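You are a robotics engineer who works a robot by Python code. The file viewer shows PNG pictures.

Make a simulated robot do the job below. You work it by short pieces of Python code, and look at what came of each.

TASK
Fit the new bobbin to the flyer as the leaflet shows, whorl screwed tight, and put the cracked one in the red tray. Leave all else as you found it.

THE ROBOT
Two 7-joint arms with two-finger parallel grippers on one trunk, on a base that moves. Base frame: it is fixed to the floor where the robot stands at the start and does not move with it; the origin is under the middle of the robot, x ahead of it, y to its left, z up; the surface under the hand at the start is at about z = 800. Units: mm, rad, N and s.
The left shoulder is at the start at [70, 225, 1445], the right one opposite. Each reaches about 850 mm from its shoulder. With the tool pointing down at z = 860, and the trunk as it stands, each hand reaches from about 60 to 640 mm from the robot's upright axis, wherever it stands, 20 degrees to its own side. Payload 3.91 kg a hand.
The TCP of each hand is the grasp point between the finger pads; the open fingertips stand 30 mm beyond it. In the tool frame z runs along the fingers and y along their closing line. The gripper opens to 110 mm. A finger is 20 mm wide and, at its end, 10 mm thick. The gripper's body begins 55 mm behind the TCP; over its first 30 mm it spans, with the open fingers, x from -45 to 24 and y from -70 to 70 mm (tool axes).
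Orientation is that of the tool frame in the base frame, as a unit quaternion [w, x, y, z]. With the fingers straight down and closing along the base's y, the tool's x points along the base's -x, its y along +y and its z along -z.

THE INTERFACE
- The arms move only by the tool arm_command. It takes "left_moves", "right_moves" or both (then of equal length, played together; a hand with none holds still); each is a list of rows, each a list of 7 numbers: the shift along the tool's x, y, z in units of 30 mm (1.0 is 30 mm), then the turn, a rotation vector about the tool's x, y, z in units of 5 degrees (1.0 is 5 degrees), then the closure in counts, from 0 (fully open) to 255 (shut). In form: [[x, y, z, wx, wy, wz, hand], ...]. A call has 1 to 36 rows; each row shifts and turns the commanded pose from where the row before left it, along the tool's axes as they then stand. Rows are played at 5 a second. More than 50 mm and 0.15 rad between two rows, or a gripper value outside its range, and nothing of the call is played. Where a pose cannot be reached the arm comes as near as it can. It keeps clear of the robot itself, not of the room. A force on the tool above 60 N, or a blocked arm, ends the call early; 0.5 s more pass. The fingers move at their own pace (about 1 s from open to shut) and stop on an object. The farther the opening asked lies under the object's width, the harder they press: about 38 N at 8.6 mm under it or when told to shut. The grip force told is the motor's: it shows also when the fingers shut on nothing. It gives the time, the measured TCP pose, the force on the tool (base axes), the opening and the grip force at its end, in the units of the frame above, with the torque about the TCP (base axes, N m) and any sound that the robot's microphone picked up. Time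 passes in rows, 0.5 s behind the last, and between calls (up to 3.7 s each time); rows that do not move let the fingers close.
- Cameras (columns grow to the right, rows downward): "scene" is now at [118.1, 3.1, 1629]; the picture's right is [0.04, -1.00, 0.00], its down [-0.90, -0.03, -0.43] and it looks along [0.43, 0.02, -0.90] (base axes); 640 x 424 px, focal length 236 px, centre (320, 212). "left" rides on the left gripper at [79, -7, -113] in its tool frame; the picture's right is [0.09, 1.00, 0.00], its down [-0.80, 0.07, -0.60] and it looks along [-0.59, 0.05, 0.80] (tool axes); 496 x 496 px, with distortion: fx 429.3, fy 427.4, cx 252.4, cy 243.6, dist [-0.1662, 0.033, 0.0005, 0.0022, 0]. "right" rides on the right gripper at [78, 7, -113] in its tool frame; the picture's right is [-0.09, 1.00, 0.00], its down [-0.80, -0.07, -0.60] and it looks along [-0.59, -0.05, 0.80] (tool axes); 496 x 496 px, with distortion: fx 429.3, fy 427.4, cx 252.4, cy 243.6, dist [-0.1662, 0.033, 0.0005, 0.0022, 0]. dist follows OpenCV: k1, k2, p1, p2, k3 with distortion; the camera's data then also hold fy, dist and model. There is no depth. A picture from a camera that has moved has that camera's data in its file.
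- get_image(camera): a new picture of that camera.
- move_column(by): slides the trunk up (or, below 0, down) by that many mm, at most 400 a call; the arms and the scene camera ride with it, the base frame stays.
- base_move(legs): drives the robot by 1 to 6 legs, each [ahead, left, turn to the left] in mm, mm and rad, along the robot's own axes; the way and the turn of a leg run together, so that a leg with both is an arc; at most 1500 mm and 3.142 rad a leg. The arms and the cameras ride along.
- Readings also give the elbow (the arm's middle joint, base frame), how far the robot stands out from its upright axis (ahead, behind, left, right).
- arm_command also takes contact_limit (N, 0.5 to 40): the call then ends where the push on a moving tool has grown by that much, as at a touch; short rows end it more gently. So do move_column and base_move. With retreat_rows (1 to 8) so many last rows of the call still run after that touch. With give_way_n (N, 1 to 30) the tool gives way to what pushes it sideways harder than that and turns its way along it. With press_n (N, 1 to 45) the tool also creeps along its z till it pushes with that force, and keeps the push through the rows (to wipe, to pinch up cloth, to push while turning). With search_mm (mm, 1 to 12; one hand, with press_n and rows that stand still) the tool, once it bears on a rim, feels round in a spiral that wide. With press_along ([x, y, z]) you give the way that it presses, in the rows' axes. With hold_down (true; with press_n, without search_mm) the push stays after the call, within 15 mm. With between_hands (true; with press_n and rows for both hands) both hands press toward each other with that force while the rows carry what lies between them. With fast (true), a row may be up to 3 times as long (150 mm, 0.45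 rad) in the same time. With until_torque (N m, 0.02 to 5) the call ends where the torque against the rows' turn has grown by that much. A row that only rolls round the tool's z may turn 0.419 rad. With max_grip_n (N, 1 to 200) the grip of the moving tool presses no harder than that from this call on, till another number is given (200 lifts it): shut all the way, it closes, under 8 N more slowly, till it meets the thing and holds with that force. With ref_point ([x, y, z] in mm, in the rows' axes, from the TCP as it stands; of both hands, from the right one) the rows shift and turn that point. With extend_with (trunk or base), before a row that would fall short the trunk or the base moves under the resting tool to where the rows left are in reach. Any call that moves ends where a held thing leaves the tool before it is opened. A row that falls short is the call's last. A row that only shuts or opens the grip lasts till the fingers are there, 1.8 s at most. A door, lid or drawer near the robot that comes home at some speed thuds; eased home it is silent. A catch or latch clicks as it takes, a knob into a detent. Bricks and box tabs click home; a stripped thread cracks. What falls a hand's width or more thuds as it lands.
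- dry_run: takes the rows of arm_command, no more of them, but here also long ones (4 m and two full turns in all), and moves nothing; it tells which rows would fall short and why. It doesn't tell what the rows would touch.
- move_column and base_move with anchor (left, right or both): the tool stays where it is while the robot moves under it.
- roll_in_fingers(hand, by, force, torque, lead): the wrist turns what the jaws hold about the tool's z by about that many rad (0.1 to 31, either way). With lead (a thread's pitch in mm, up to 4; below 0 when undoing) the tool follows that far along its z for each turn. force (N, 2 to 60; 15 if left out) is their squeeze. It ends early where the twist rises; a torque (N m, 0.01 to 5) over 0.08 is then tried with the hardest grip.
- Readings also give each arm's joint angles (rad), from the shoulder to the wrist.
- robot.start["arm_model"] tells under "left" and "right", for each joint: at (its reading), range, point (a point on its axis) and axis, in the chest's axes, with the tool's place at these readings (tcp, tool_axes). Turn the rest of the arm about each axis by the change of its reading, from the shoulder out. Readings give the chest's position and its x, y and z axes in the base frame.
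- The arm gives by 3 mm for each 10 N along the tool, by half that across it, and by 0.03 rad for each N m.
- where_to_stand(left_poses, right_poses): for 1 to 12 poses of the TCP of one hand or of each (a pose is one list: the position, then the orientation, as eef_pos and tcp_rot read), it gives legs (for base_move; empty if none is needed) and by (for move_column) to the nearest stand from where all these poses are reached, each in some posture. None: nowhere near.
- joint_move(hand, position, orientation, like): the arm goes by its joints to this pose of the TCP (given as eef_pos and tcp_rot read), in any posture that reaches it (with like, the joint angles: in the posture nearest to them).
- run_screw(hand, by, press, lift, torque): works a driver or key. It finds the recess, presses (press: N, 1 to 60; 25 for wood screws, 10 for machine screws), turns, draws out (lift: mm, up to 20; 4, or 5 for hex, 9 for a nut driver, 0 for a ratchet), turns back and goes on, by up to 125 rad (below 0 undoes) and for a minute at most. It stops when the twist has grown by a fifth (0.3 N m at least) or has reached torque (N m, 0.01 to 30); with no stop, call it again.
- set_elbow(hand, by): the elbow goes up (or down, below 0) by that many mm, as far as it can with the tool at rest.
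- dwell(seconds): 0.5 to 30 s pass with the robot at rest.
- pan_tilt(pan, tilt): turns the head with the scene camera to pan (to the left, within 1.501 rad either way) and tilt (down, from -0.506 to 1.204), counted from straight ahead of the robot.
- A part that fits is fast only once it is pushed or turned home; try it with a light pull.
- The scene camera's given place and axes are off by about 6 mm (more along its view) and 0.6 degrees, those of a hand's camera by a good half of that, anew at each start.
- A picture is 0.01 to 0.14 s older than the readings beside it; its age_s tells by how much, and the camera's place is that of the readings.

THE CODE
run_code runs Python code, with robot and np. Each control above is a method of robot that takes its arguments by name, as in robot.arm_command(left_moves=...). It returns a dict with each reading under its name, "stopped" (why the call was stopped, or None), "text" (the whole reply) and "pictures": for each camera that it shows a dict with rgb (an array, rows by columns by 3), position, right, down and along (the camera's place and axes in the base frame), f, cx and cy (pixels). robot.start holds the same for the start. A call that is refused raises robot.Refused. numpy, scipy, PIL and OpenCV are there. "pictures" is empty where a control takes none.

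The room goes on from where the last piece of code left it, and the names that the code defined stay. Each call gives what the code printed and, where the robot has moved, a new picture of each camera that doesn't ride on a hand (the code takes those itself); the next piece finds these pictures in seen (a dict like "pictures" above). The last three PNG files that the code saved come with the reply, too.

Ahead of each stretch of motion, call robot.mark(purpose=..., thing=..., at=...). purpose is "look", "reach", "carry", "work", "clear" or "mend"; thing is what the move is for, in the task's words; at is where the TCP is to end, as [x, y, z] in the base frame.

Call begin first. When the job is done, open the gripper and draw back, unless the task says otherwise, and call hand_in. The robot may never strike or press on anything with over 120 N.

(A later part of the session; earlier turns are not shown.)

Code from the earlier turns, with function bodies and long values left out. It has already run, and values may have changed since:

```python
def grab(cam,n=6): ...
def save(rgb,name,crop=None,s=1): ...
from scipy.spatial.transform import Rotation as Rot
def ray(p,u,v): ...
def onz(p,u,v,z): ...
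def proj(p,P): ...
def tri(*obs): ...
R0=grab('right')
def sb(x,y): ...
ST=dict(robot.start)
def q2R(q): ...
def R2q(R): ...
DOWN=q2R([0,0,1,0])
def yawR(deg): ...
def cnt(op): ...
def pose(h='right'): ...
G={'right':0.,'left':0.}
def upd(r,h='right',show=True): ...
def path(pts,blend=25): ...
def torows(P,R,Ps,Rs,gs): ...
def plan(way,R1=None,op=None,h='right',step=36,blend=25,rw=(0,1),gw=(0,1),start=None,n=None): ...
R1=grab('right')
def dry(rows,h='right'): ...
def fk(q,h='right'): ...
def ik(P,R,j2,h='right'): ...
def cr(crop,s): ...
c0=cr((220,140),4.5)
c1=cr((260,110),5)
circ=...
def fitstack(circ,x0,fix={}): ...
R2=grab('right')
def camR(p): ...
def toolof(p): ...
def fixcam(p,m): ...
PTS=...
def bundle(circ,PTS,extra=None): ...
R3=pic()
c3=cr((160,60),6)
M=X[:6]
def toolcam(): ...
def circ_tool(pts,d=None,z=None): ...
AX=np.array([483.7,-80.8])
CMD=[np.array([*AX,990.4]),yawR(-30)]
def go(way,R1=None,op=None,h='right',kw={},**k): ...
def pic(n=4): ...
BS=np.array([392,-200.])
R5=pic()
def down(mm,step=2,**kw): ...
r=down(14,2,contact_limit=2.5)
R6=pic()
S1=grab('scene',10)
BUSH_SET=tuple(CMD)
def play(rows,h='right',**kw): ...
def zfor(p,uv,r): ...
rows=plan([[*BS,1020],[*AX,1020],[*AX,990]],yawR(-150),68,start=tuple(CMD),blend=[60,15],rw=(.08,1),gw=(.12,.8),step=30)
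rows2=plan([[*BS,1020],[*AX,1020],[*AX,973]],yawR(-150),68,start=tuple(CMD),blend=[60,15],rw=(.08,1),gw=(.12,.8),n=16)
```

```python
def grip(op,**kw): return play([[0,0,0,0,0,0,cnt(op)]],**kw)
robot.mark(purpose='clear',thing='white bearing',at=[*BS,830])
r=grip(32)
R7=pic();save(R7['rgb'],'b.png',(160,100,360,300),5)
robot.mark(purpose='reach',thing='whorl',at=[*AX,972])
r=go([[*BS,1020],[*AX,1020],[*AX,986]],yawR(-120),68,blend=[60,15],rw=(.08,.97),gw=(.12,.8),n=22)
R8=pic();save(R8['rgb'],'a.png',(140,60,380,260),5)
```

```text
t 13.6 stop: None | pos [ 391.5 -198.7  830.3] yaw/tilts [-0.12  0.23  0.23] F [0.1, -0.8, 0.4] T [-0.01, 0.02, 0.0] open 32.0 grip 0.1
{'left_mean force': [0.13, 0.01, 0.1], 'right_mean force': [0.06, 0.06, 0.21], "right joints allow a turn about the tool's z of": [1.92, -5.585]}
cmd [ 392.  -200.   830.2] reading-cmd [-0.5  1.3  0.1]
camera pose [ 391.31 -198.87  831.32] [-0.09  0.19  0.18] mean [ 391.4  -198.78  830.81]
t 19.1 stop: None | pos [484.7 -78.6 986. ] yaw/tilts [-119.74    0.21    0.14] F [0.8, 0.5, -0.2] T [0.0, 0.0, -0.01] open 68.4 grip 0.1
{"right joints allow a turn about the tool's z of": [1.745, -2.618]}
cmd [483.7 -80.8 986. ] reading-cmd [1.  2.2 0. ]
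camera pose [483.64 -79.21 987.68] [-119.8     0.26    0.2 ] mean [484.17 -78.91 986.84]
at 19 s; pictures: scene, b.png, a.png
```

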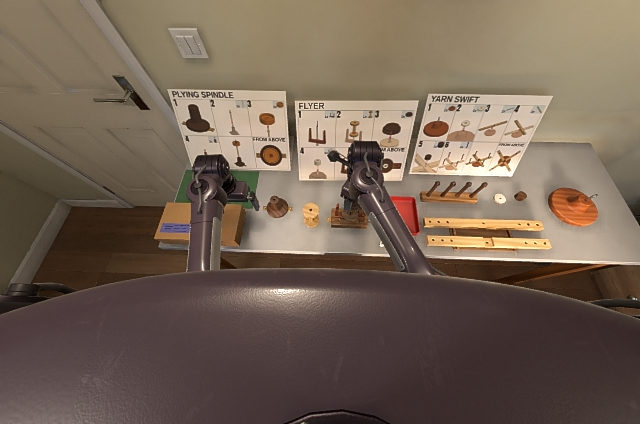

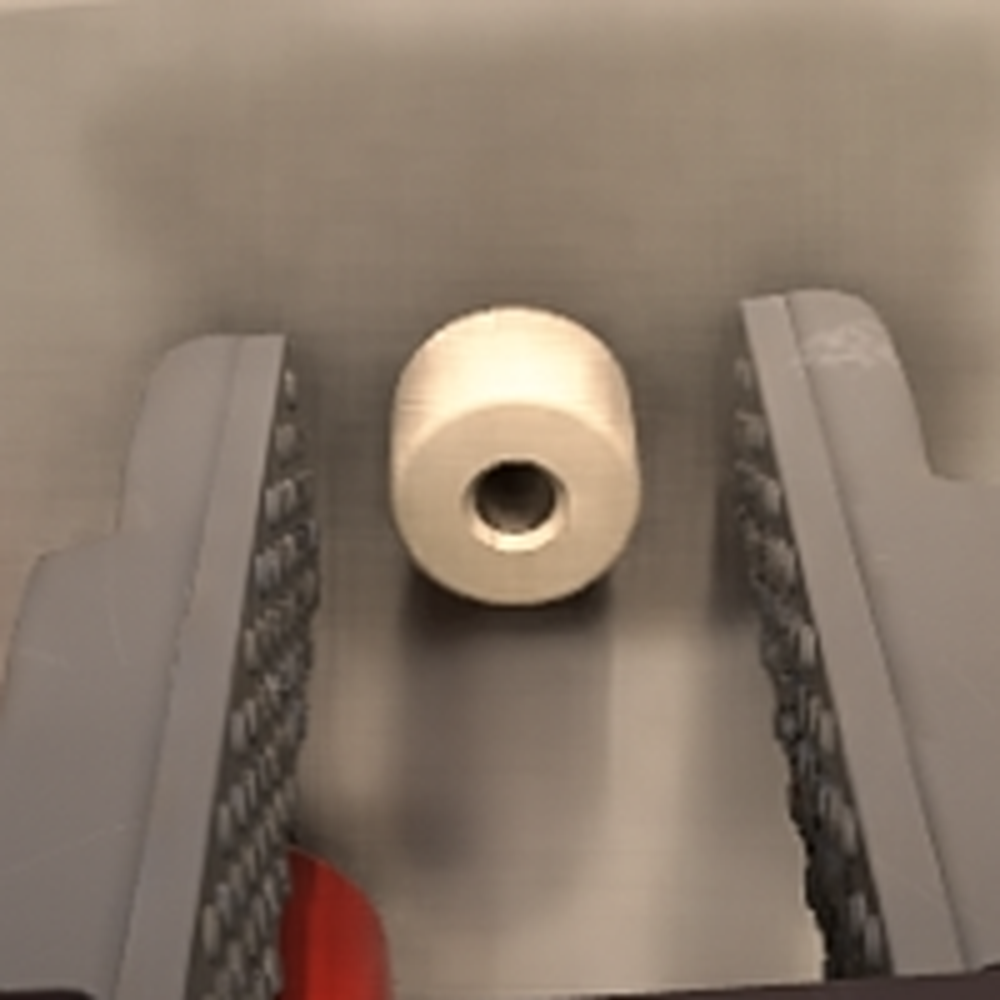

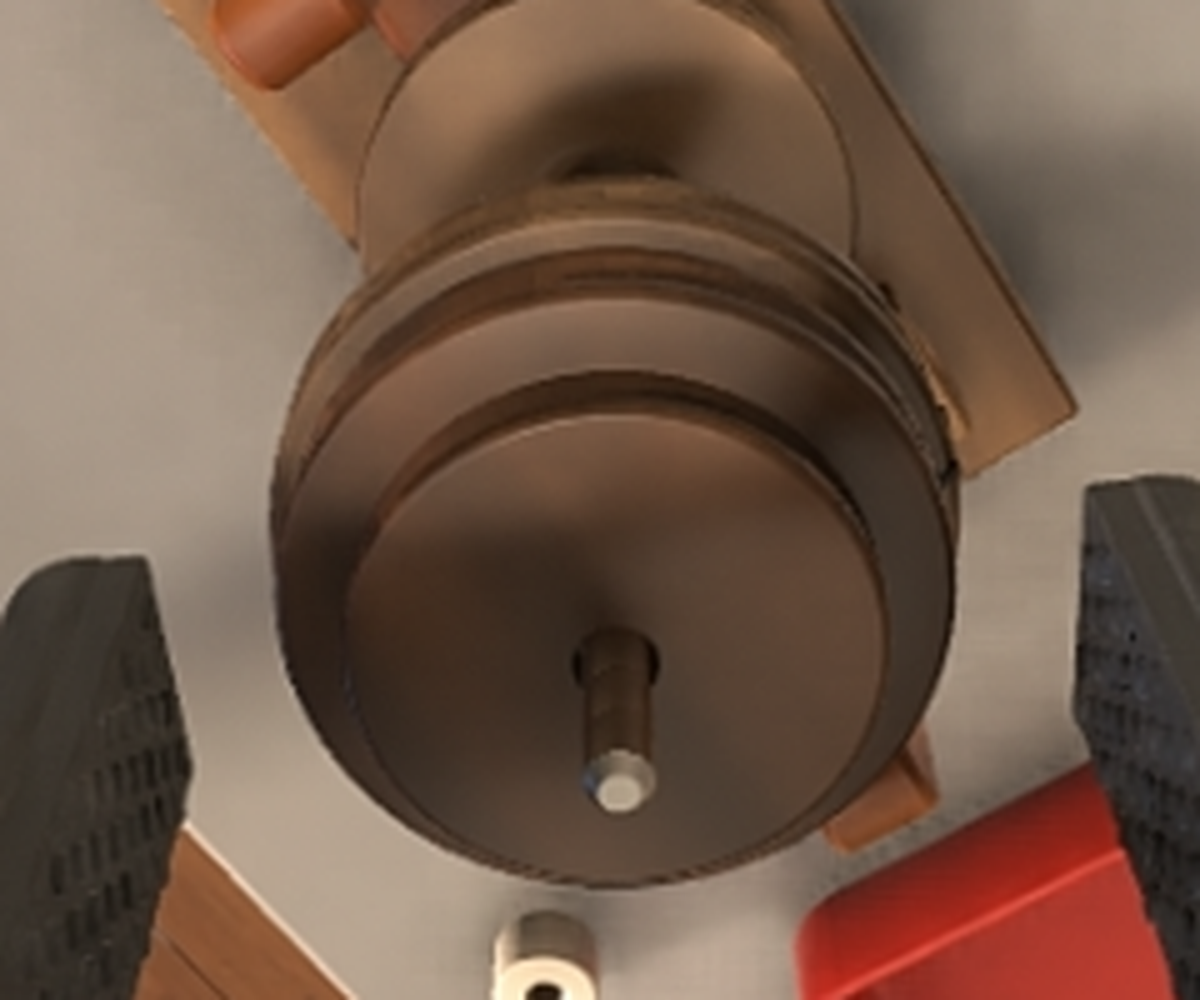

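```python
c8=cr((140,60),5)
circ['low'].append((R8,[c8(*p) for p in [(362,200),(410,70),(800,70),(853,210)]]))
circ['topf'].append((R8,[c8(*p) for p in [(615,217),(480,245),(760,250)]]))
circ['wh1'].append((R8,[c8(*p) for p in [(615,294),(430,345),(310,470),(277,600),(370,792),(620,888),(850,797),(953,590),(915,455),(800,345)]]))
circ['wh2'].append((R8,[c8(*p) for p in [(615,413),(440,472),(346,650),(430,812),(620,873),(810,808),(887,640),(790,470)]]))
PTS['corner'].append((R8,c8(1075,411)))
for p in (R0,R1,R2,R3): p['tcp']=(p['tcp']+p['position']-p['R'].apply([78,7,-113]))/2
X=bundle(circ,PTS);M=X[:6]
v,e=circ_tool(circ['wh1'][-1][1],d=53.4);print(v,e,R8['R'].apply(v), circ_tool(circ['wh2'][-1][1],d=41.5))
print('tip',[onz(fixcam(R8,M),*c8(620,792),z) for z in (971,973,975)])
```

```text
mount [ 1.71 -2.81  2.45  0.69 -0.9  -0.37] [0.27 0.2  0.66 0.06 0.09 0.06] fing [-0.84  0.23 -0.1 ] axis [483.09 -80.91] [0.1 0.1] rms 3.5911771188284427
  low z 860.3 (0.8) d 56.2
  topf z 937.6 (0.8) d 55.0
  wh1 z 952.1 (0.6) d 52.5
  wh2 z 958.9 (0.6) d 40.7
  bushb z 960.4 (0.7) d 17.7
  busht z 972.9 (0.6) d 17.6
  crack [454.61 -81.21 939.62]
  screw [ 483.8  -156.82  807.35]
  corner [ 489.09 -167.07  758.79]
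  lug [462.16 -48.39 844.69]
  lug2 [ 462.42 -116.1   844.31]
[-4.05 -0.39 38.72] 0.1589542954642699 [ -2.53  -3.19 -38.72] (array([-4.85, -0.31, 33.03]), np.float64(0.1768773099262845))
tip [array([481.12, -83.54, 971.  ]), array([481.86, -82.42, 973.  ]), array([482.6 , -81.29, 975.  ])]
at 19 s; pictures: none, as the robot has not moved
```

```python
PTS['corner'].pop()
PTS['corner2']=[(R0,c0(831,186)),(R1,c1(657,182)),(R8,c8(1075,411))]
X=bundle(circ,PTS);M=X[:6]
v,e=circ_tool(circ['wh1'][-1][1],d=53.4);print(v,e,R8['R'].apply(v), circ_tool(circ['wh2'][-1][1],d=41.5))
print('tip',[onz(fixcam(R8,M),*c8(620,792),z) for z in (971,973,975)])
for p,pts in circ['wh1'][1:]:
    v,e=circ_tool(pts,d=53.4);print(v,p['tcp']+p['R'].apply(v))
```

```text
mount [ 0.13  2.78 -2.8   2.79  0.56 -0.14] [0.29 0.2  0.67 0.06 0.1  0.06] fing [-0.73  1.14  0.25] axis [482.15 -82.92] [0.1 0.1] rms 10.637167019210185
  low z 852.0 (0.8) d 58.9
  topf z 935.7 (0.8) d 58.2
  wh1 z 948.6 (0.6) d 54.2
  wh2 z 955.7 (0.6) d 41.7
  bushb z 957.7 (0.8) d 18.2
  busht z 971.1 (0.6) d 18.4
  crack [452.95 -83.21 936.2 ]
  screw [ 477.08 -163.48  805.08]
  corner [ 443.87 -152.45  834.65]
  lug [456.55 -52.85 840.35]
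  lug2 [ 456.85 -121.07  841.56]
  corner2 [481.17 -76.1  812.08]
[-2.11 -0.84 36.11] 0.25403512744428197 [ -1.94  -1.29 -36.11] (array([-3.17, -0.55, 30.53]), np.float64(0.25818018418432503))
tip [array([481.15, -84.1 , 971.  ]), array([481.93, -83.07, 973.  ]), array([482.7 , -82.04, 975.  ])]
[-4.72 -7.73 80.02] [480.89 -82.11 951.54]
[ 1.75  1.47 38.84] [481.85 -80.53 952.82]
[-2.11 -0.84 36.11] [482.23 -80.2  950.73]
at 19 s; pictures: none, as the robot has not moved
```

```python
del PTS['corner2']
X=bundle(circ,PTS);M=X[:6]
print(onz(fixcam(R8,M),*c8(1075,411),828))
print(circ_tool(circ['wh2'][-1][1],d=41.5))
print('tip',[onz(fixcam(R8,M),*c8(620,792),z) for z in (971,973,975)])
for p,pts in circ['wh1'][1:]:
    v,e=circ_tool(pts,d=53.4);print(v,p['tcp']+p['R'].apply(v),p['tcp'])
```

```text
mount [ 1.18 -3.81 -0.96  0.26 -0.09 -0.28] [0.28 0.2  0.67 0.07 0.1  0.06] fing [-0.69  0.85  0.05] axis [482.68 -80.41] [0.1 0.1] rms 0.8883054027137216
  low z 856.7 (0.8) d 57.5
  topf z 937.1 (0.8) d 56.0
  wh1 z 951.5 (0.6) d 53.2
  wh2 z 958.5 (0.6) d 41.1
  bushb z 959.7 (0.8) d 17.7
  busht z 972.9 (0.6) d 17.9
  crack [453.53 -80.66 939.37]
  screw [ 482.06 -156.    803.  ]
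  corner [ 449.   -145.78  829.9 ]
  lug [460.56 -46.21 842.19]
  lug2 [ 460.66 -114.97  841.61]
[ 516.21 -144.91  828.  ]
(array([-3.65, -0.38, 31.44]), np.float64(0.23378898466350642))
tip [array([480.81, -83.55, 971.  ]), array([481.52, -82.45, 973.  ]), array([482.23, -81.35, 975.  ])]
[-5.84 -5.36 81.25] [483.05 -80.61 950.32] [ 480.3   -72.64 1031.51]
[ 1.25  1.88 39.5 ] [482.49 -80.42 952.16] [482.92 -82.69 991.66]
[-2.7  -0.41 37.08] [482.3  -80.92 949.76] [484.17 -78.91 986.84]
at 19 s; pictures: none, as the robot has not moved
```

```python
AX=np.array([482.6,-80.5])
CMD[0]=CMD[0]+[0,1.7,.5];BUSH_SET=(BUSH_SET[0]+[0,1.7,.5],BUSH_SET[1])
robot.mark(purpose='reach',thing='whorl',at=[*AX,972.5])
r=go([[*AX,972.5]],None,64,n=4)
R9=pic();save(R9['rgb'],'a.png',(140,70,380,270),5)
```

```text
t 20.2 stop: None | pos [480.4 -81.1 972.4] yaw/tilts [-120.25    0.47    0.13] F [0.6, 0.1, 0.7] T [0.01, 0.03, 0.0] open 65.5 grip 0.1
{"right joints allow a turn about the tool's z of": [1.745, -3.142]}
cmd [482.6 -80.5 972.5] reading-cmd [-2.2 -0.6 -0.1]
camera pose [480.3  -82.38 973.6 ] [-120.29    0.37    0.17] mean [480.35 -81.74 973.  ]
at 20 s; pictures: scene, a.png
```

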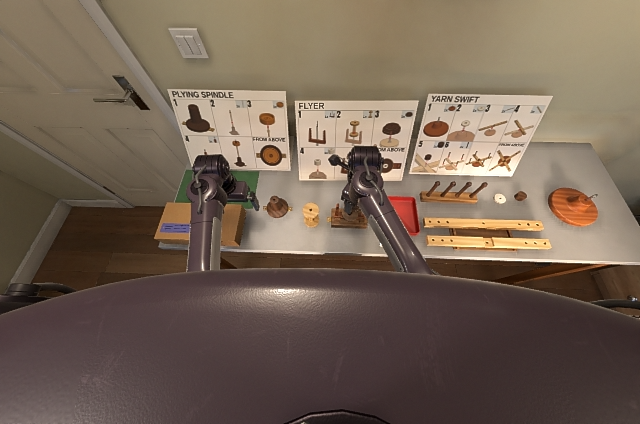

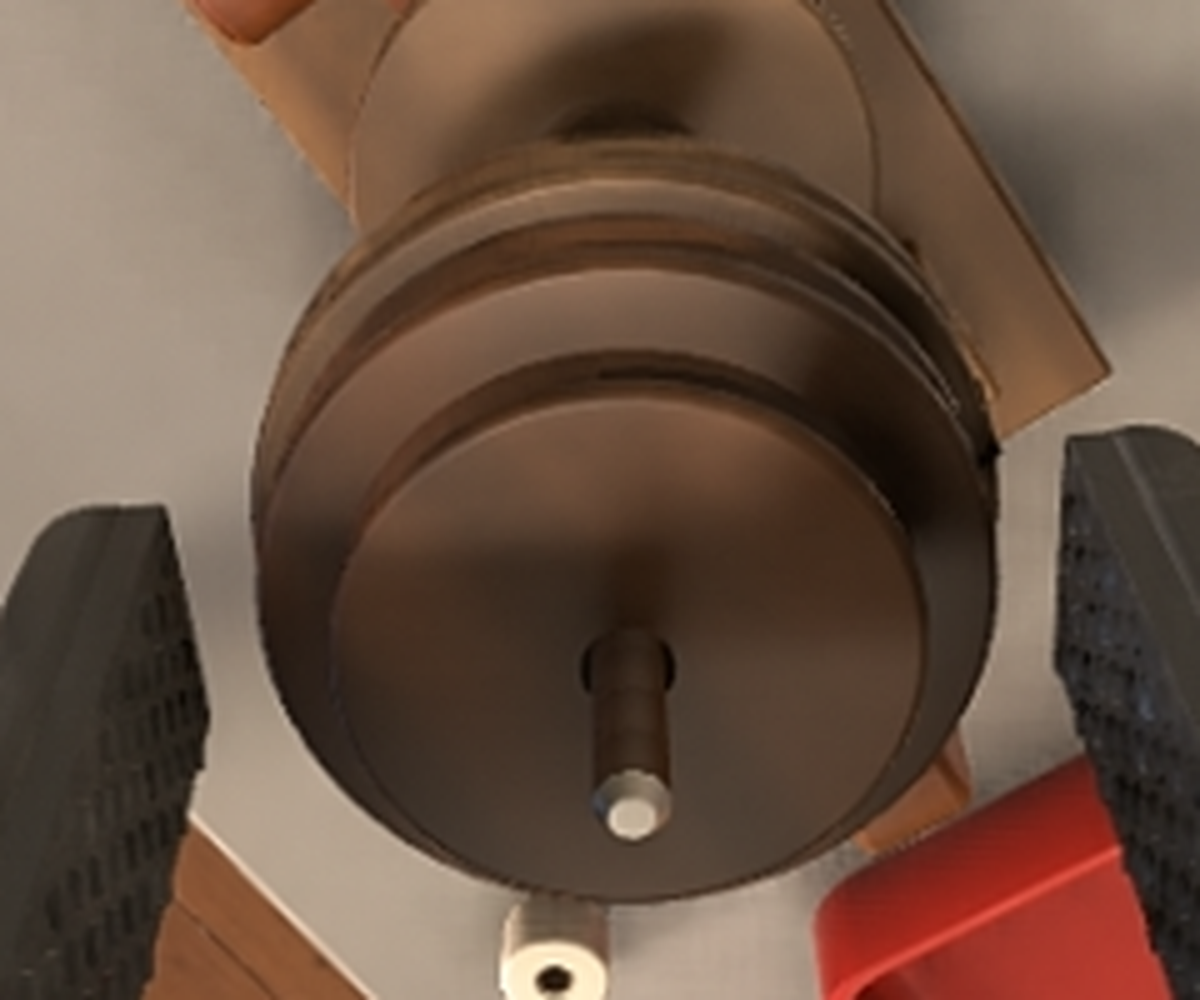

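```python
c9=cr((140,70),5)
circ['low'].append((R9,[c9(*p) for p in [(354,170),(385,70),(850,60),(877,180)]]))
circ['topf'].append((R9,[c9(*p) for p in [(630,178),(480,207),(780,212)]]))
circ['wh1'].append((R9,[c9(*p) for p in [(630,266),(430,320),(295,455),(257,590),(350,792),(630,903),(880,808),(998,580),(960,445),(830,322)]]))
circ['wh2'].append((R9,[c9(*p) for p in [(630,395),(440,458),(331,650),(420,822),(630,890),(840,820),(925,640),(820,456)]]))
PTS['far']=[(R8,c8(1075,411)),(R9,c9(1111,371))]
X=bundle(circ,PTS);M=X[:6]
for p,pts in circ['wh1'][1:]:
    v,e=circ_tool(pts,d=53.4);print(v,e,p['tcp']+p['R'].apply(v),p['tcp'])
print('tip',[onz(fixcam(R9,M),*c9(630,817),z) for z in (971,973,975)])
print('tip tool',[onz(toolcam(),*c9(630,817),z) for z in (-4,-2,0)], 'hole',[onz(toolcam(),*c9(628,663),z) for z in (13,15,17)])
```

```text
mount [ 1.74 -3.88 -1.6   0.26 -0.15 -0.34] [0.26 0.2  0.65 0.06 0.09 0.06] fing [-0.64  1.04  0.03] axis [482.35 -80.2 ] [0.09 0.09] rms 0.9452870701920367
  low z 857.6 (0.8) d 57.4
  topf z 937.8 (0.8) d 55.9
  wh1 z 952.2 (0.6) d 53.2
  wh2 z 959.2 (0.6) d 41.0
  bushb z 960.5 (0.7) d 17.7
  busht z 973.6 (0.6) d 17.9
  crack [453.24 -80.48 940.07]
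  screw [ 481.98 -155.84  803.77]
  corner [ 448.91 -145.66  830.57]
  lug [460.33 -46.05 842.93]
  lug2 [ 460.51 -114.82  842.34]
  far [ 515.41 -154.05  810.14]
[-5.49 -5.31 80.47] 0.13865109580222662 [482.77 -80.4  951.09] [ 480.3   -72.64 1031.51]
[ 1.66  1.91 38.72] 0.20314701799512777 [482.15 -80.19 952.94] [482.92 -82.69 991.66]
[-2.3  -0.37 36.32] 0.15107154088409241 [482.54 -80.59 950.53] [484.17 -78.91 986.84]
[ 1.43  0.59 21.93] 0.20937653965476302 [481.44 -80.74 951.06] [480.35 -81.74 973.  ]
tip [array([479.09, -84.16, 971.  ]), array([479.86, -82.97, 973.  ]), array([480.63, -81.78, 975.  ])]
tip tool [array([ 1.52,  0.3 , -4.  ]), array([ 0.1 ,  0.25, -2.  ]), array([-1.31,  0.2 ,  0.  ])] hole [array([ 2.6 ,  0.57, 13.  ]), array([ 1.39,  0.53, 15.  ]), array([ 0.18,  0.49, 17.  ])]
at 20 s; pictures: none, as the robot has not moved
```

```python
del PTS['far']
r=play([[.9/30,.5/30,0,0,0,0,cnt(58)],[0,0,0,0,0,0,255]],max_grip_n=30)
WH0=tuple(CMD)
R10=pic();save(R10['rgb'],'a.png',(120,40,400,280),4)
robot.mark(purpose='work',thing='whorl, unscrew',at=list(CMD[0]))
r=play([[0,0,0,0,0,-a/5,255] for a in (1.5,2,2,2.5,3,3,3,3)],until_torque=0.45)
R11=pic();save(R11['rgb'],'b.png',(120,40,400,280),4)
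```

```text
t 21.3 stop: None | pos [482.4 -81.9 973.8] yaw/tilts [-120.41    0.33    0.34] F [0.3, 1.1, 0.1] T [0.0, 0.05, -0.03] open 52.3 grip 27.5
{"right joints allow a turn about the tool's z of": [1.745, -3.142]}
cmd [483.48 -79.97 972.5 ] reading-cmd [-1.08 -1.93  1.3 ]
camera pose [482.55 -81.85 974.28] [-120.3     0.33    0.44] mean [482.48 -81.88 974.04]
t 23.6 stop: None | pos [482.4 -81.4 974. ] yaw/tilts [-100.46    0.47    0.21] F [-1.3, -0.6, 2.7] T [0.0, 0.12, -0.07] open 52.3 grip 28.5
{"right joints allow a turn about the tool's z of": [2.094, -2.793]}
cmd [483.48 -79.97 972.5 ] reading-cmd [-1.08 -1.43  1.5 ]
camera pose [481.45 -82.28 974.33] [-100.47    0.35    0.08] mean [481.93 -81.84 974.17]
at 24 s; pictures: scene, a.png, b.png
```

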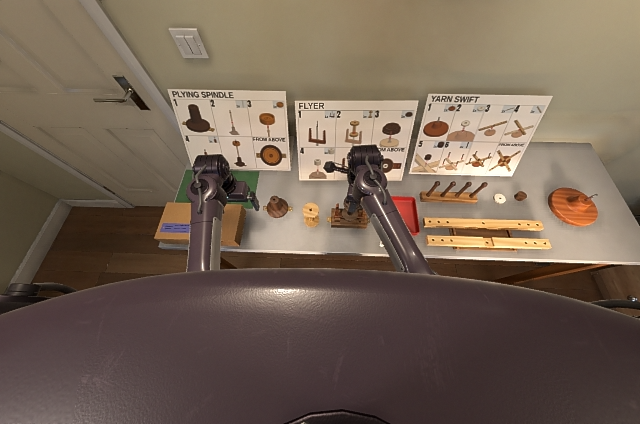

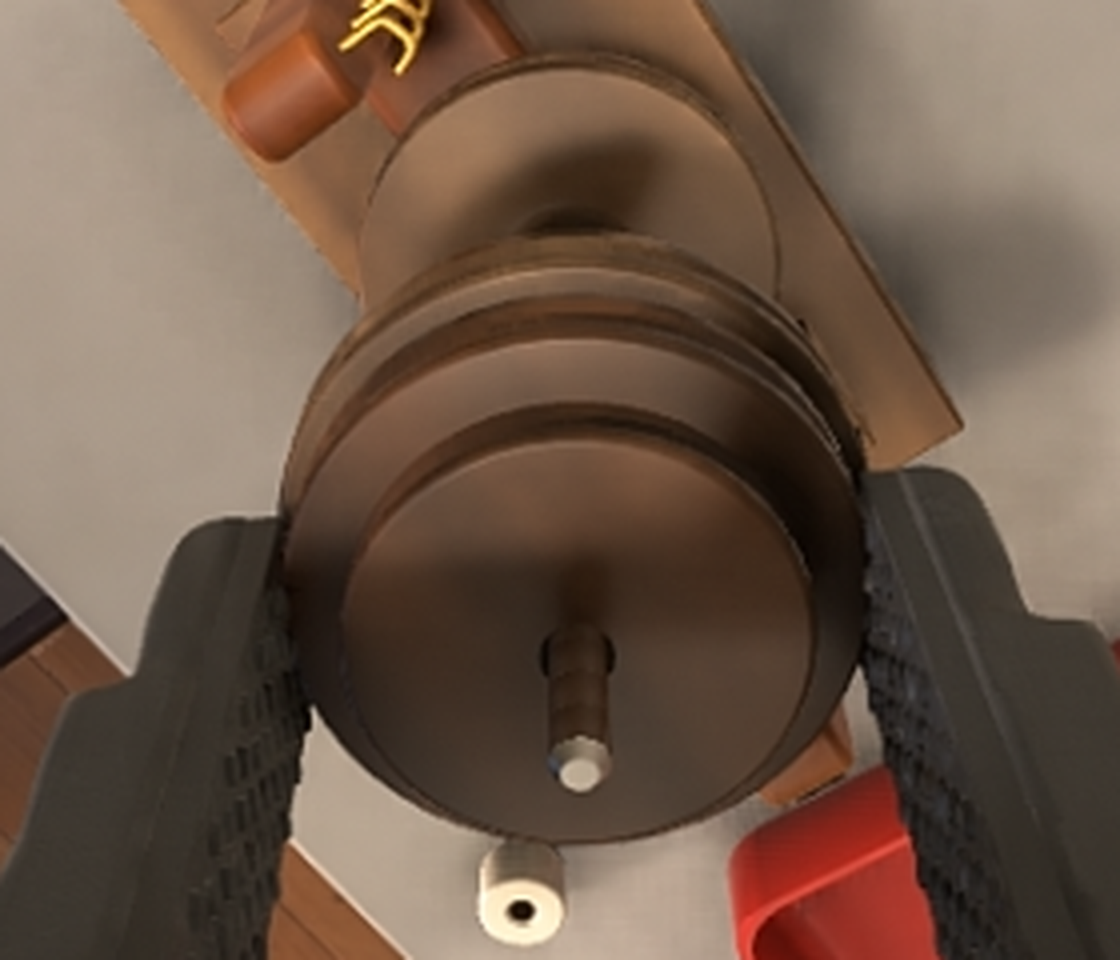

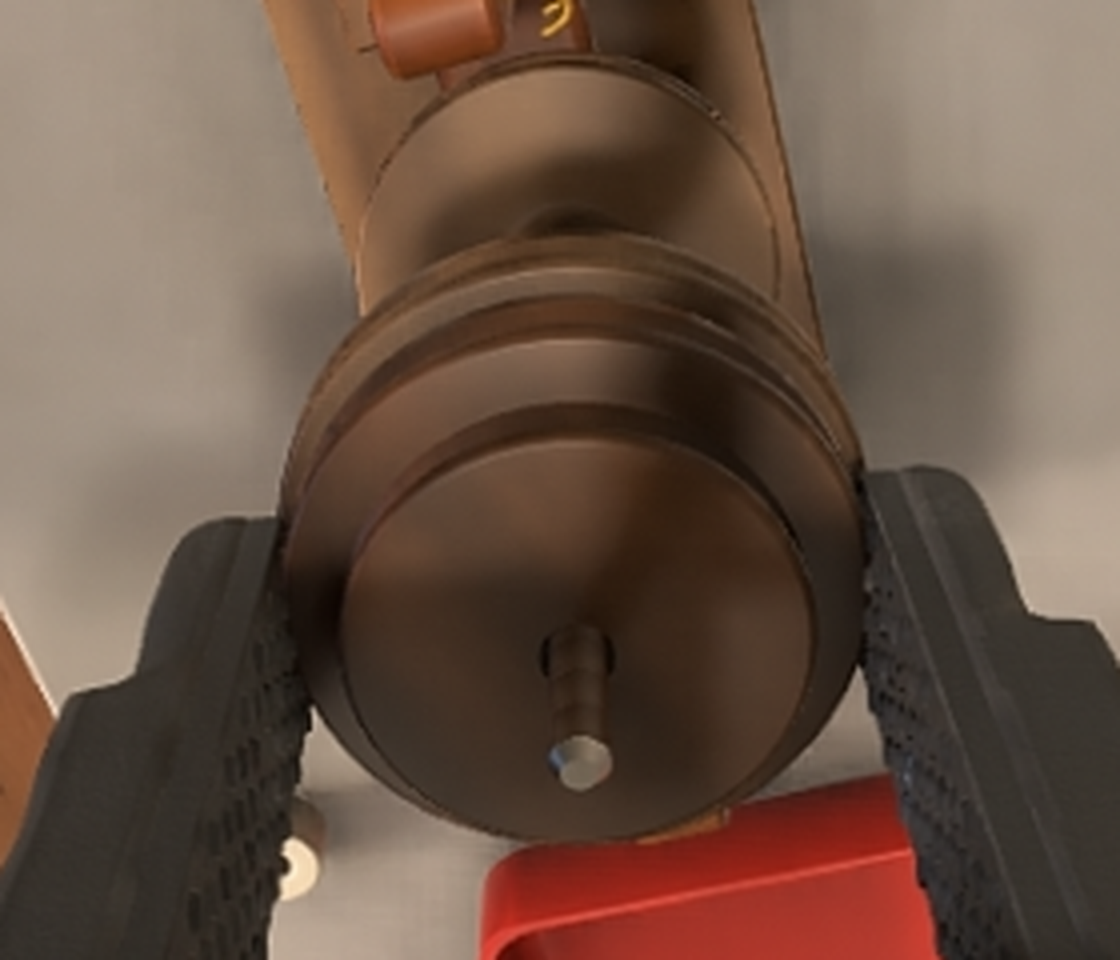

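```python
def turnrows(deg,rise=0,g=None,step=20):
    n=int(max(3,np.ceil(1.25*abs(deg)/step)));t=(np.arange(n)+.5)/n;v=np.minimum(1,np.minimum(t,1-t)/.2);v/=v.sum()
    return [[0,0,float(-rise*k/30),0,0,float(-deg*k/5),G['right'] if g is None else g] for k in v]
rows=turnrows(150,1.2,step=8);print(len(rows),dry(rows))
try: print(dry(turnrows(150,1.2,step=20)))
except Exception as e: print(e)
r=play(rows+[[0,0,0,0,0,0,255]]*0,until_torque=0.45)
R12=pic();save(R12['rgb'],'b.png',(120,40,400,280),4);print(r['right_joint angles'])
```

```text
24 every row is in reach
every row is in reach
t 28.5 stop: None | pos [483.9 -81.4 973.6] yaw/tilts [49.9   0.15  0.06] F [0.8, -0.1, -1.2] T [0.02, -0.11, -0.02] open 52.3 grip 27.4
{"right joints allow a turn about the tool's z of": [4.712, 0.0]}
cmd [483.48 -79.97 973.7 ] reading-cmd [ 0.42 -1.43 -0.1 ]
camera pose [482.58 -80.4  975.47] [49.83  0.24  0.11] mean [483.24 -80.9  974.53]
[0.251, -0.119, -0.11, 1.365, -0.974, -1.672, 0.236]
at 29 s; pictures: scene, b.png
```

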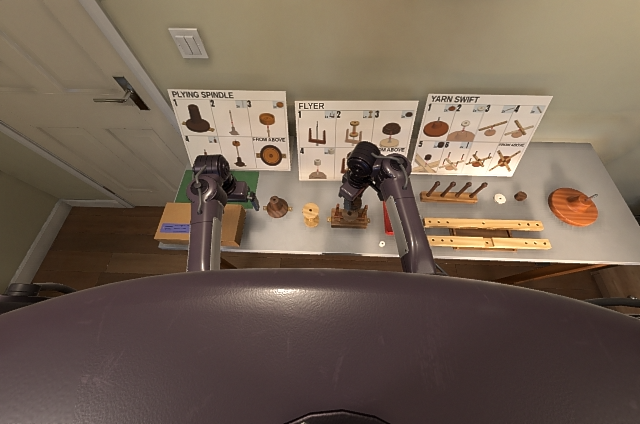

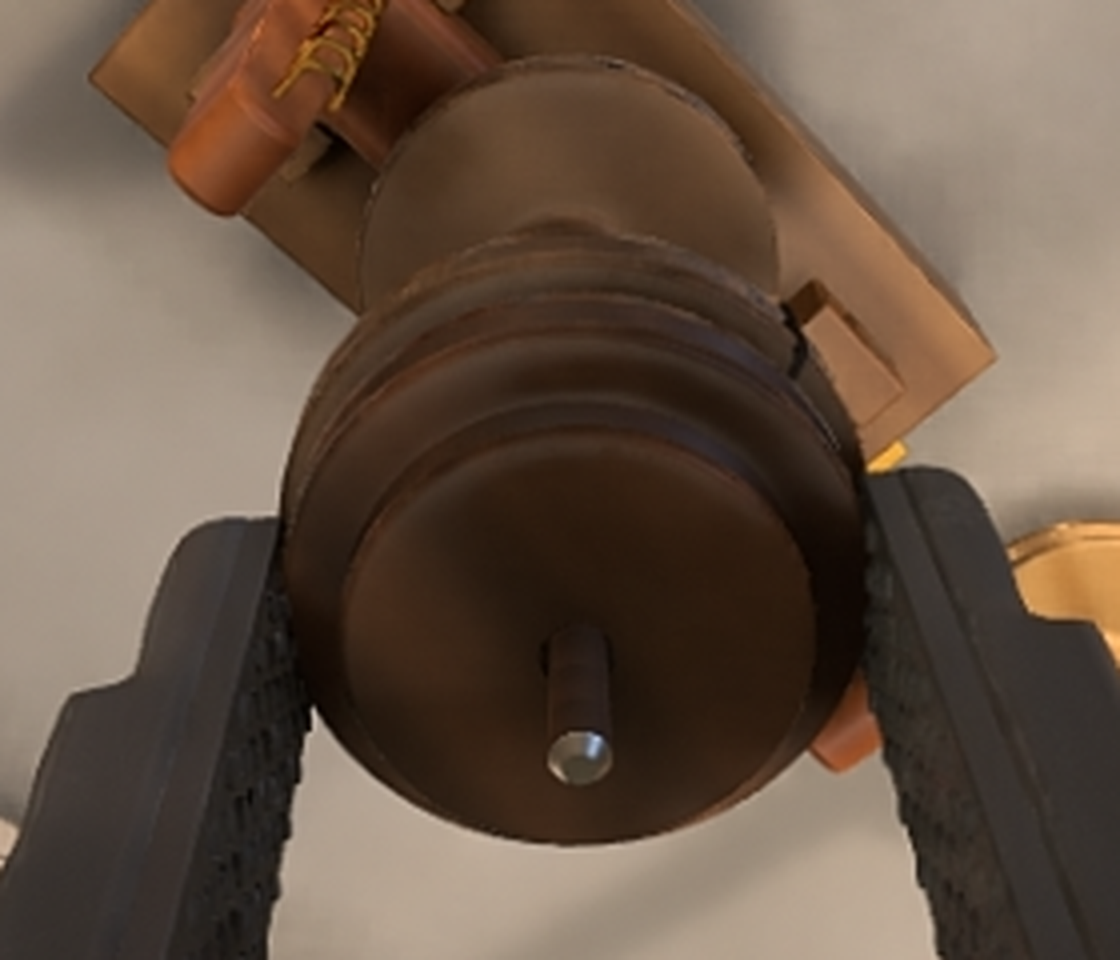

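```python
TURNED=170
def stroke(back,fwd,dzb,dzf,**kw):
    o=cnt(61)
    a=[[0,0,0,0,0,0,o]]+turnrows(back,dzb,o,step=22.5)+[[0,0,0,0,0,0,255]]
    b=turnrows(fwd,dzf,255,step=19)
    t=dry(a+b) if len(a+b)<=36 else dry(a)
    if t!='every row is in reach': raise RuntimeError(t)
    r=play(a)
    if r['stopped']: return r
    return play(b,**kw)
try:
    r=stroke(-250,250,-.25,1.39+1.2,until_torque=0.45);TURNED+=250
    R13=pic();save(R13['rgb'],'b.png',(120,40,400,280),4);print(r['right_joint angles'])
except robot.Refused as e: print('refused',e)
```

```text
Traceback (most recent call last):
  File "code24", line 13, in <module>
    r=stroke(-250,250,-.25,1.39+1.2,until_torque=0.45);TURNED+=250
  File "code24", line 8, in stroke
    if t!='every row is in reach': raise RuntimeError(t)
                                   ^^^^^^^^^^^^^^^^^^^^^
RuntimeError: right hand would fall short: row 32, 33 (row 32: the arm would meet the robot's body; short by 0.0 mm and 0.14 rad; another posture of the arm reaches the last pose; with extend_with the robot looks for a place from which the rows are in reach)
at 29 s; pictures: scene
```

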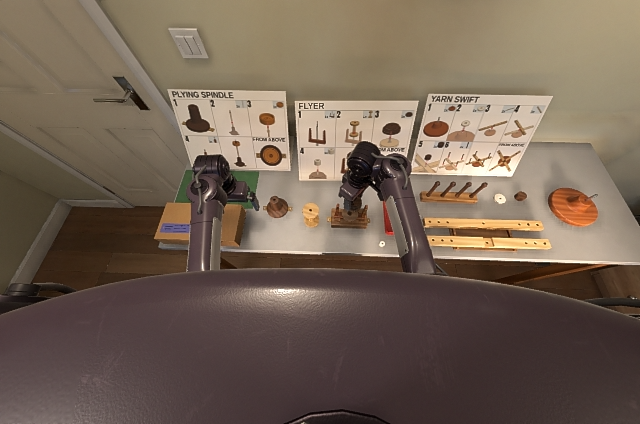

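```python
r=stroke(-250,225,-.25,1.25+1.2,until_torque=0.45);TURNED+=225
R13=pic();save(R13['rgb'],'b.png',(120,40,400,280),4);print(r['right_joint angles'])
```

```text
t 33.3 stop: None | pos [483.2 -81.8 973.9] yaw/tilts [160.08   0.37   0.53] F [-1.6, 0.1, 2.6] T [-0.01, 0.0, 0.0] open 52.3 grip 26.3
{"right joints allow a turn about the tool's z of": [0.349, -4.363]}
cmd [483.48 -79.97 973.45] reading-cmd [-0.28 -1.83  0.45]
t 36.6 stop: None | pos [483.5 -80.7 976.1] yaw/tilts [24.82  0.45 -0.1 ] F [0.2, -0.2, -1.8] T [-0.03, 0.0, -0.03] open 52.3 grip 26.7
{"right joints allow a turn about the tool's z of": [4.189, -0.175]}
cmd [483.48 -79.97 975.9 ] reading-cmd [ 0.02 -0.73  0.2 ]
camera pose [483.69 -81.77 976.23] [24.78  0.54  0.05] mean [483.59 -81.23 976.17]
[0.195, -0.096, -0.195, 1.442, -0.543, -1.672, 0.319]
at 37 s; pictures: scene, b.png
```

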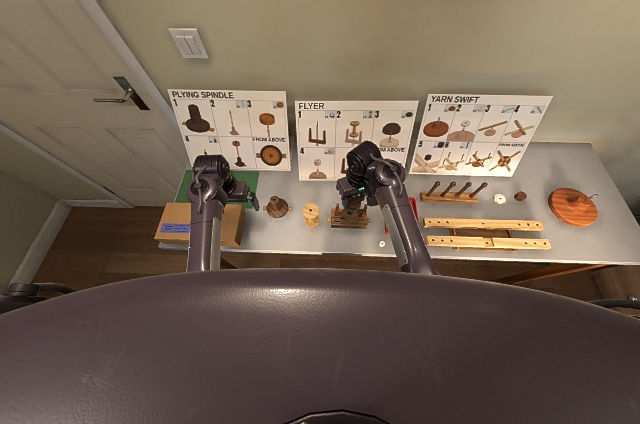

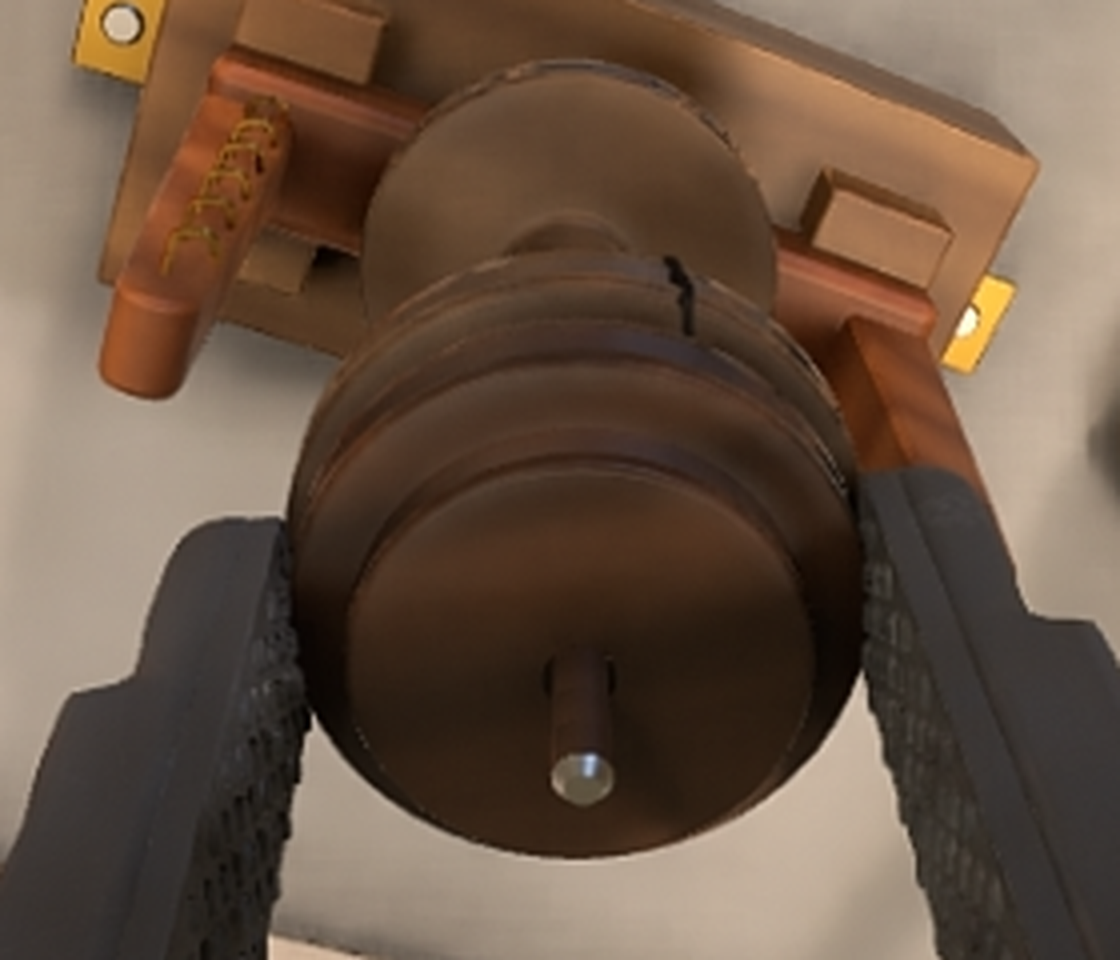

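```python
cw=cr((120,40),4)
def rel(hole,tip,ring,d=41.2):
    v,e=circ_tool([cw(*p) for p in ring],d=d);C=toolcam()
    o,dd=ray(C,*cw(*tip));t=((v[:2]-o[:2])@dd[:2])/(dd[:2]@dd[:2]);zt=(o+t*dd)[2]
    print('top face',v,round(e,2),'hole',onz(C,*cw(*hole),v[2]),'tip over face',v[2]-zt)
rel((578,655),(580,773),[(580,439),(343,640),(580,836),(815,635),(420,495),(735,490)])
rel((580,673),(582,785),[(580,466),(348,660),(580,852),(813,655),(425,518),(735,515)])
save(R13['rgb'],'a.png',(190,130,340,270),8);save(R10['rgb'],'b.png',(190,130,340,270),8)
print(onz(fixcam(R13,M),*cw(121,25),802),onz(fixcam(R13,M),*cw(1037,165),829),onz(fixcam(R13,M),*cw(832,185),841.5))
```

```text
top face [ 0.88  0.18 15.43] 0.17 hole [ 0.69  0.1  15.43] tip over face 18.42897377215254
top face [-1.96  0.14 16.54] 0.2 hole [-1.89  0.13 16.54] tip over face 17.226031374366265
[ 483.13 -156.74  802.  ] [448.7  -16.34 829.  ] [460.75 -47.6  841.5 ]
at 37 s; pictures: a.png, b.png
```

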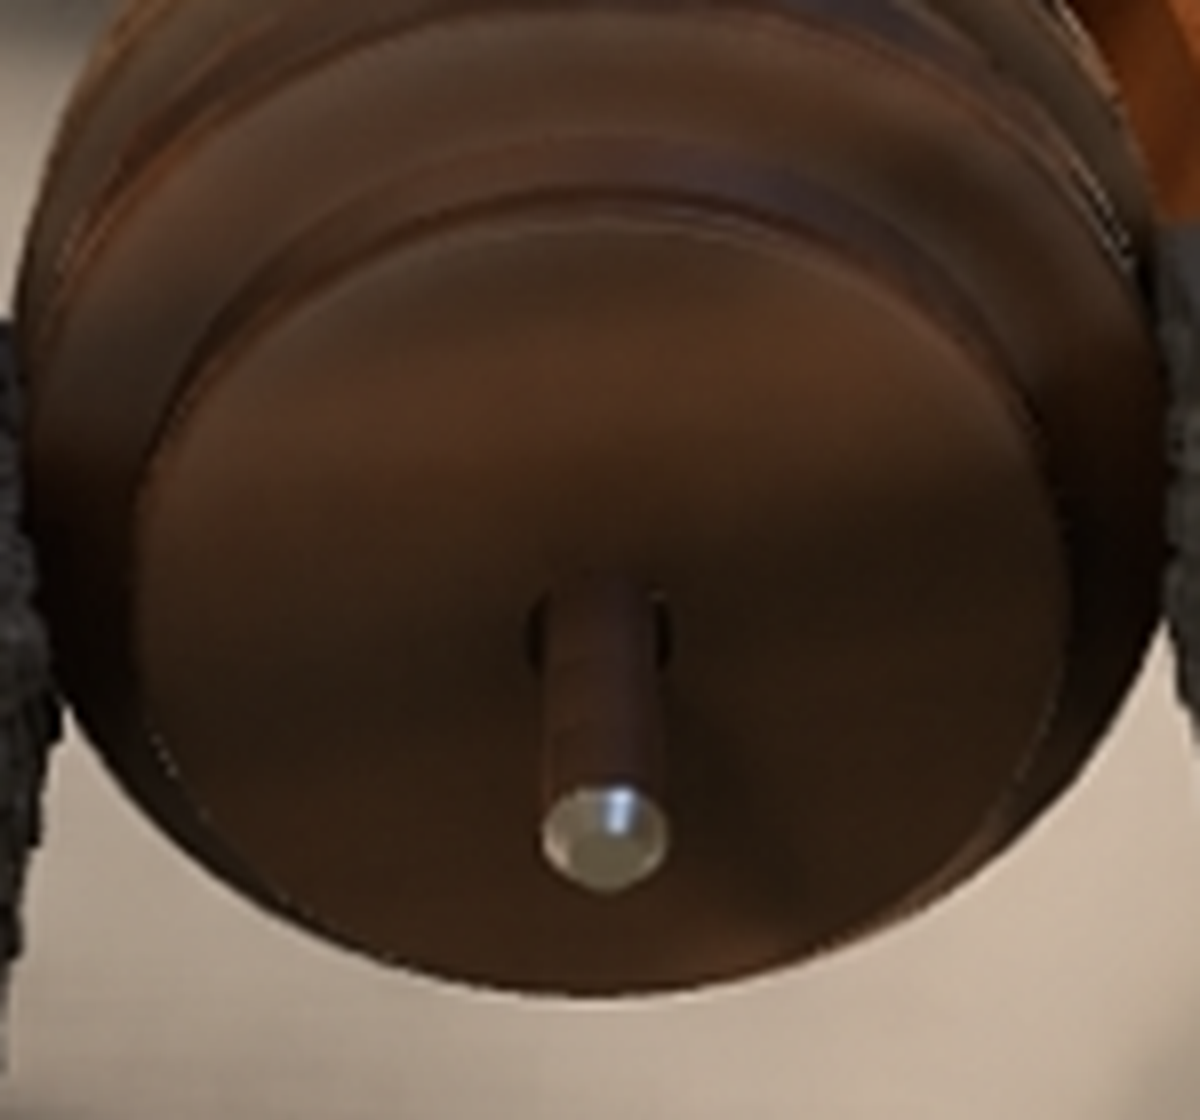

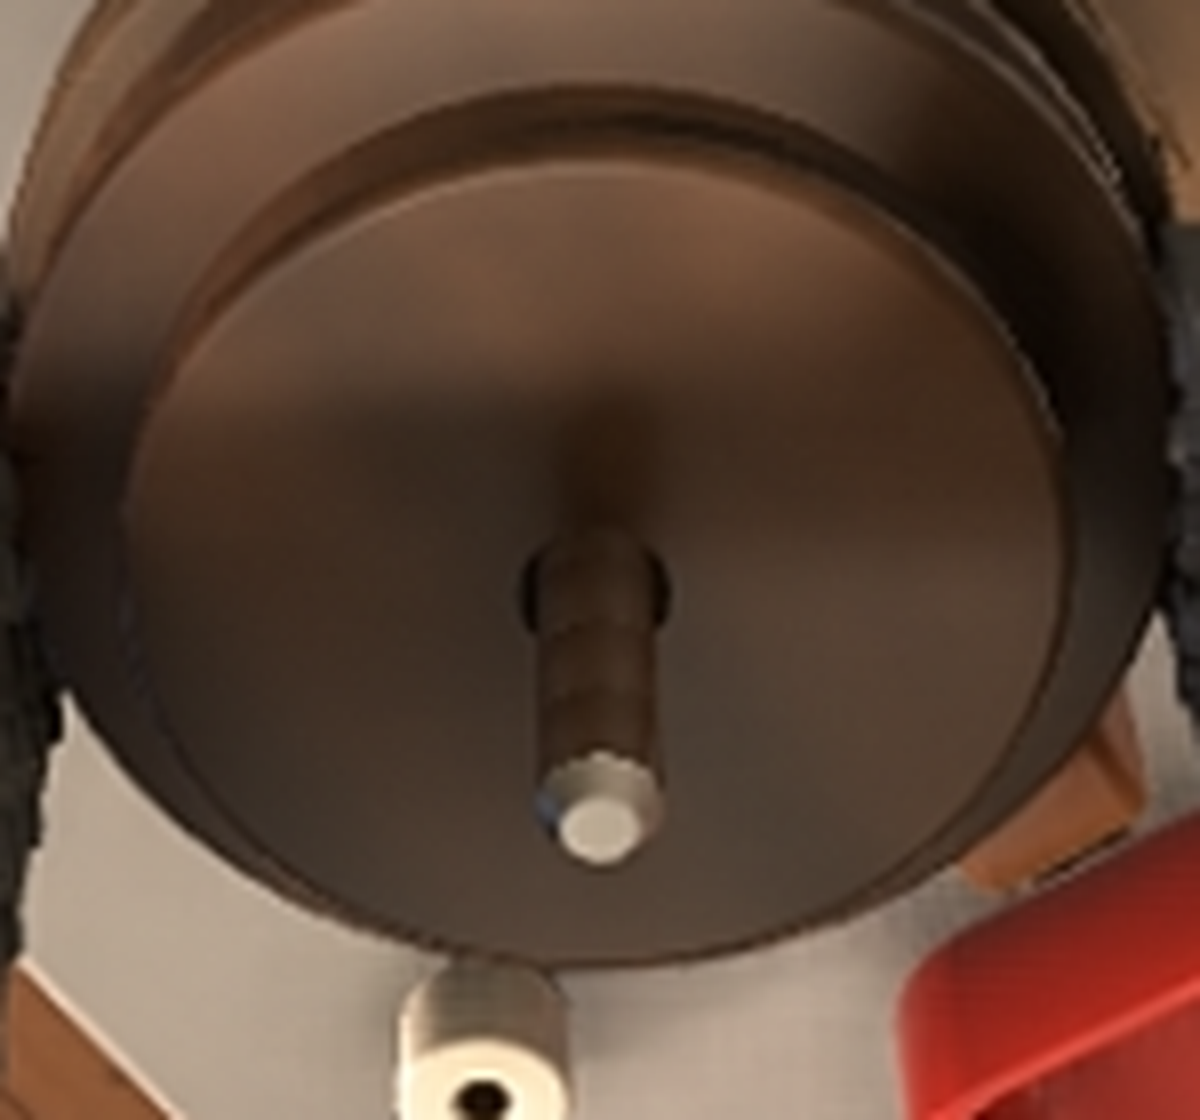

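```python
def turnto(deg,dP,g,step=20,start=None):
    P,R=start or CMD
    n=int(max(3,np.ceil(1.25*abs(deg)/step)));t=(np.arange(n)+.5)/n;v=np.minimum(1,np.minimum(t,1-t)/.2);v/=v.sum();u=np.cumsum(v)
    # the sideways part goes into the last, slow row
    Ps=[P+np.array([0,0,dP[2]])*k for k in u];Ps[-1]=P+np.array(dP)
    Rs=[Rot.from_euler('z',deg*k,degrees=True)*R for k in u]
    rows=torows(P,R,Ps,Rs,[g]*n)
    return [[0. if abs(x)<1e-6 else x for x in w] for w in rows]
def stroke(back,fwd,Pg,dzf,fstep=19,**kw):
    o=cnt(61)
    a=[[0,0,0,0,0,0,o]]+turnto(back,np.array(Pg)-CMD[0],o,step=22.5)+[[0,0,0,0,0,0,255]]
    b=turnrows(fwd,dzf,255,step=fstep)
    t=dry(a+b) if len(a+b)<=36 else dry(a)
    if t!='every row is in reach': raise RuntimeError(t)
    r=play(a)
    if r['stopped']: return r
    global RG;RG=pic(2)
    return play(b,**kw)
r=stroke(-225,225,[482.6,-80,973.2],.75+1.5,until_torque=0.45);TURNED+=225
R14=pic();save(RG['rgb'],'a.png',(120,40,400,280),4);save(R14['rgb'],'b.png',(120,40,400,280),4)
```

```text
t 41.2 stop: None | pos [482.3 -81.9 973.9] yaw/tilts [159.96   0.24   0.62] F [0.2, 0.8, -0.1] T [0.05, 0.01, 0.03] open 52.3 grip 29.6
{"right joints allow a turn about the tool's z of": [0.349, -4.363]}
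cmd [482.6 -80.  973.2] reading-cmd [-0.3 -1.9  0.7]
camera pose [482.61 -81.86 974.4 ] [159.87   0.39   0.36] mean [482.45 -81.88 974.15]
t 44.5 stop: None | pos [482.5 -80.1 975.4] yaw/tilts [24.82  0.25  0.06] F [0.0, -0.3, -0.6] T [-0.02, -0.01, 0.02] open 52.3 grip 29.3
{"right joints allow a turn about the tool's z of": [4.189, -0.175]}
cmd [482.6  -80.   975.45] reading-cmd [-0.1  -0.1  -0.05]
camera pose [482.89 -79.98 976.88] [24.83  0.27  0.06] mean [482.69 -80.04 976.14]
at 45 s; pictures: scene, a.png, b.png
```

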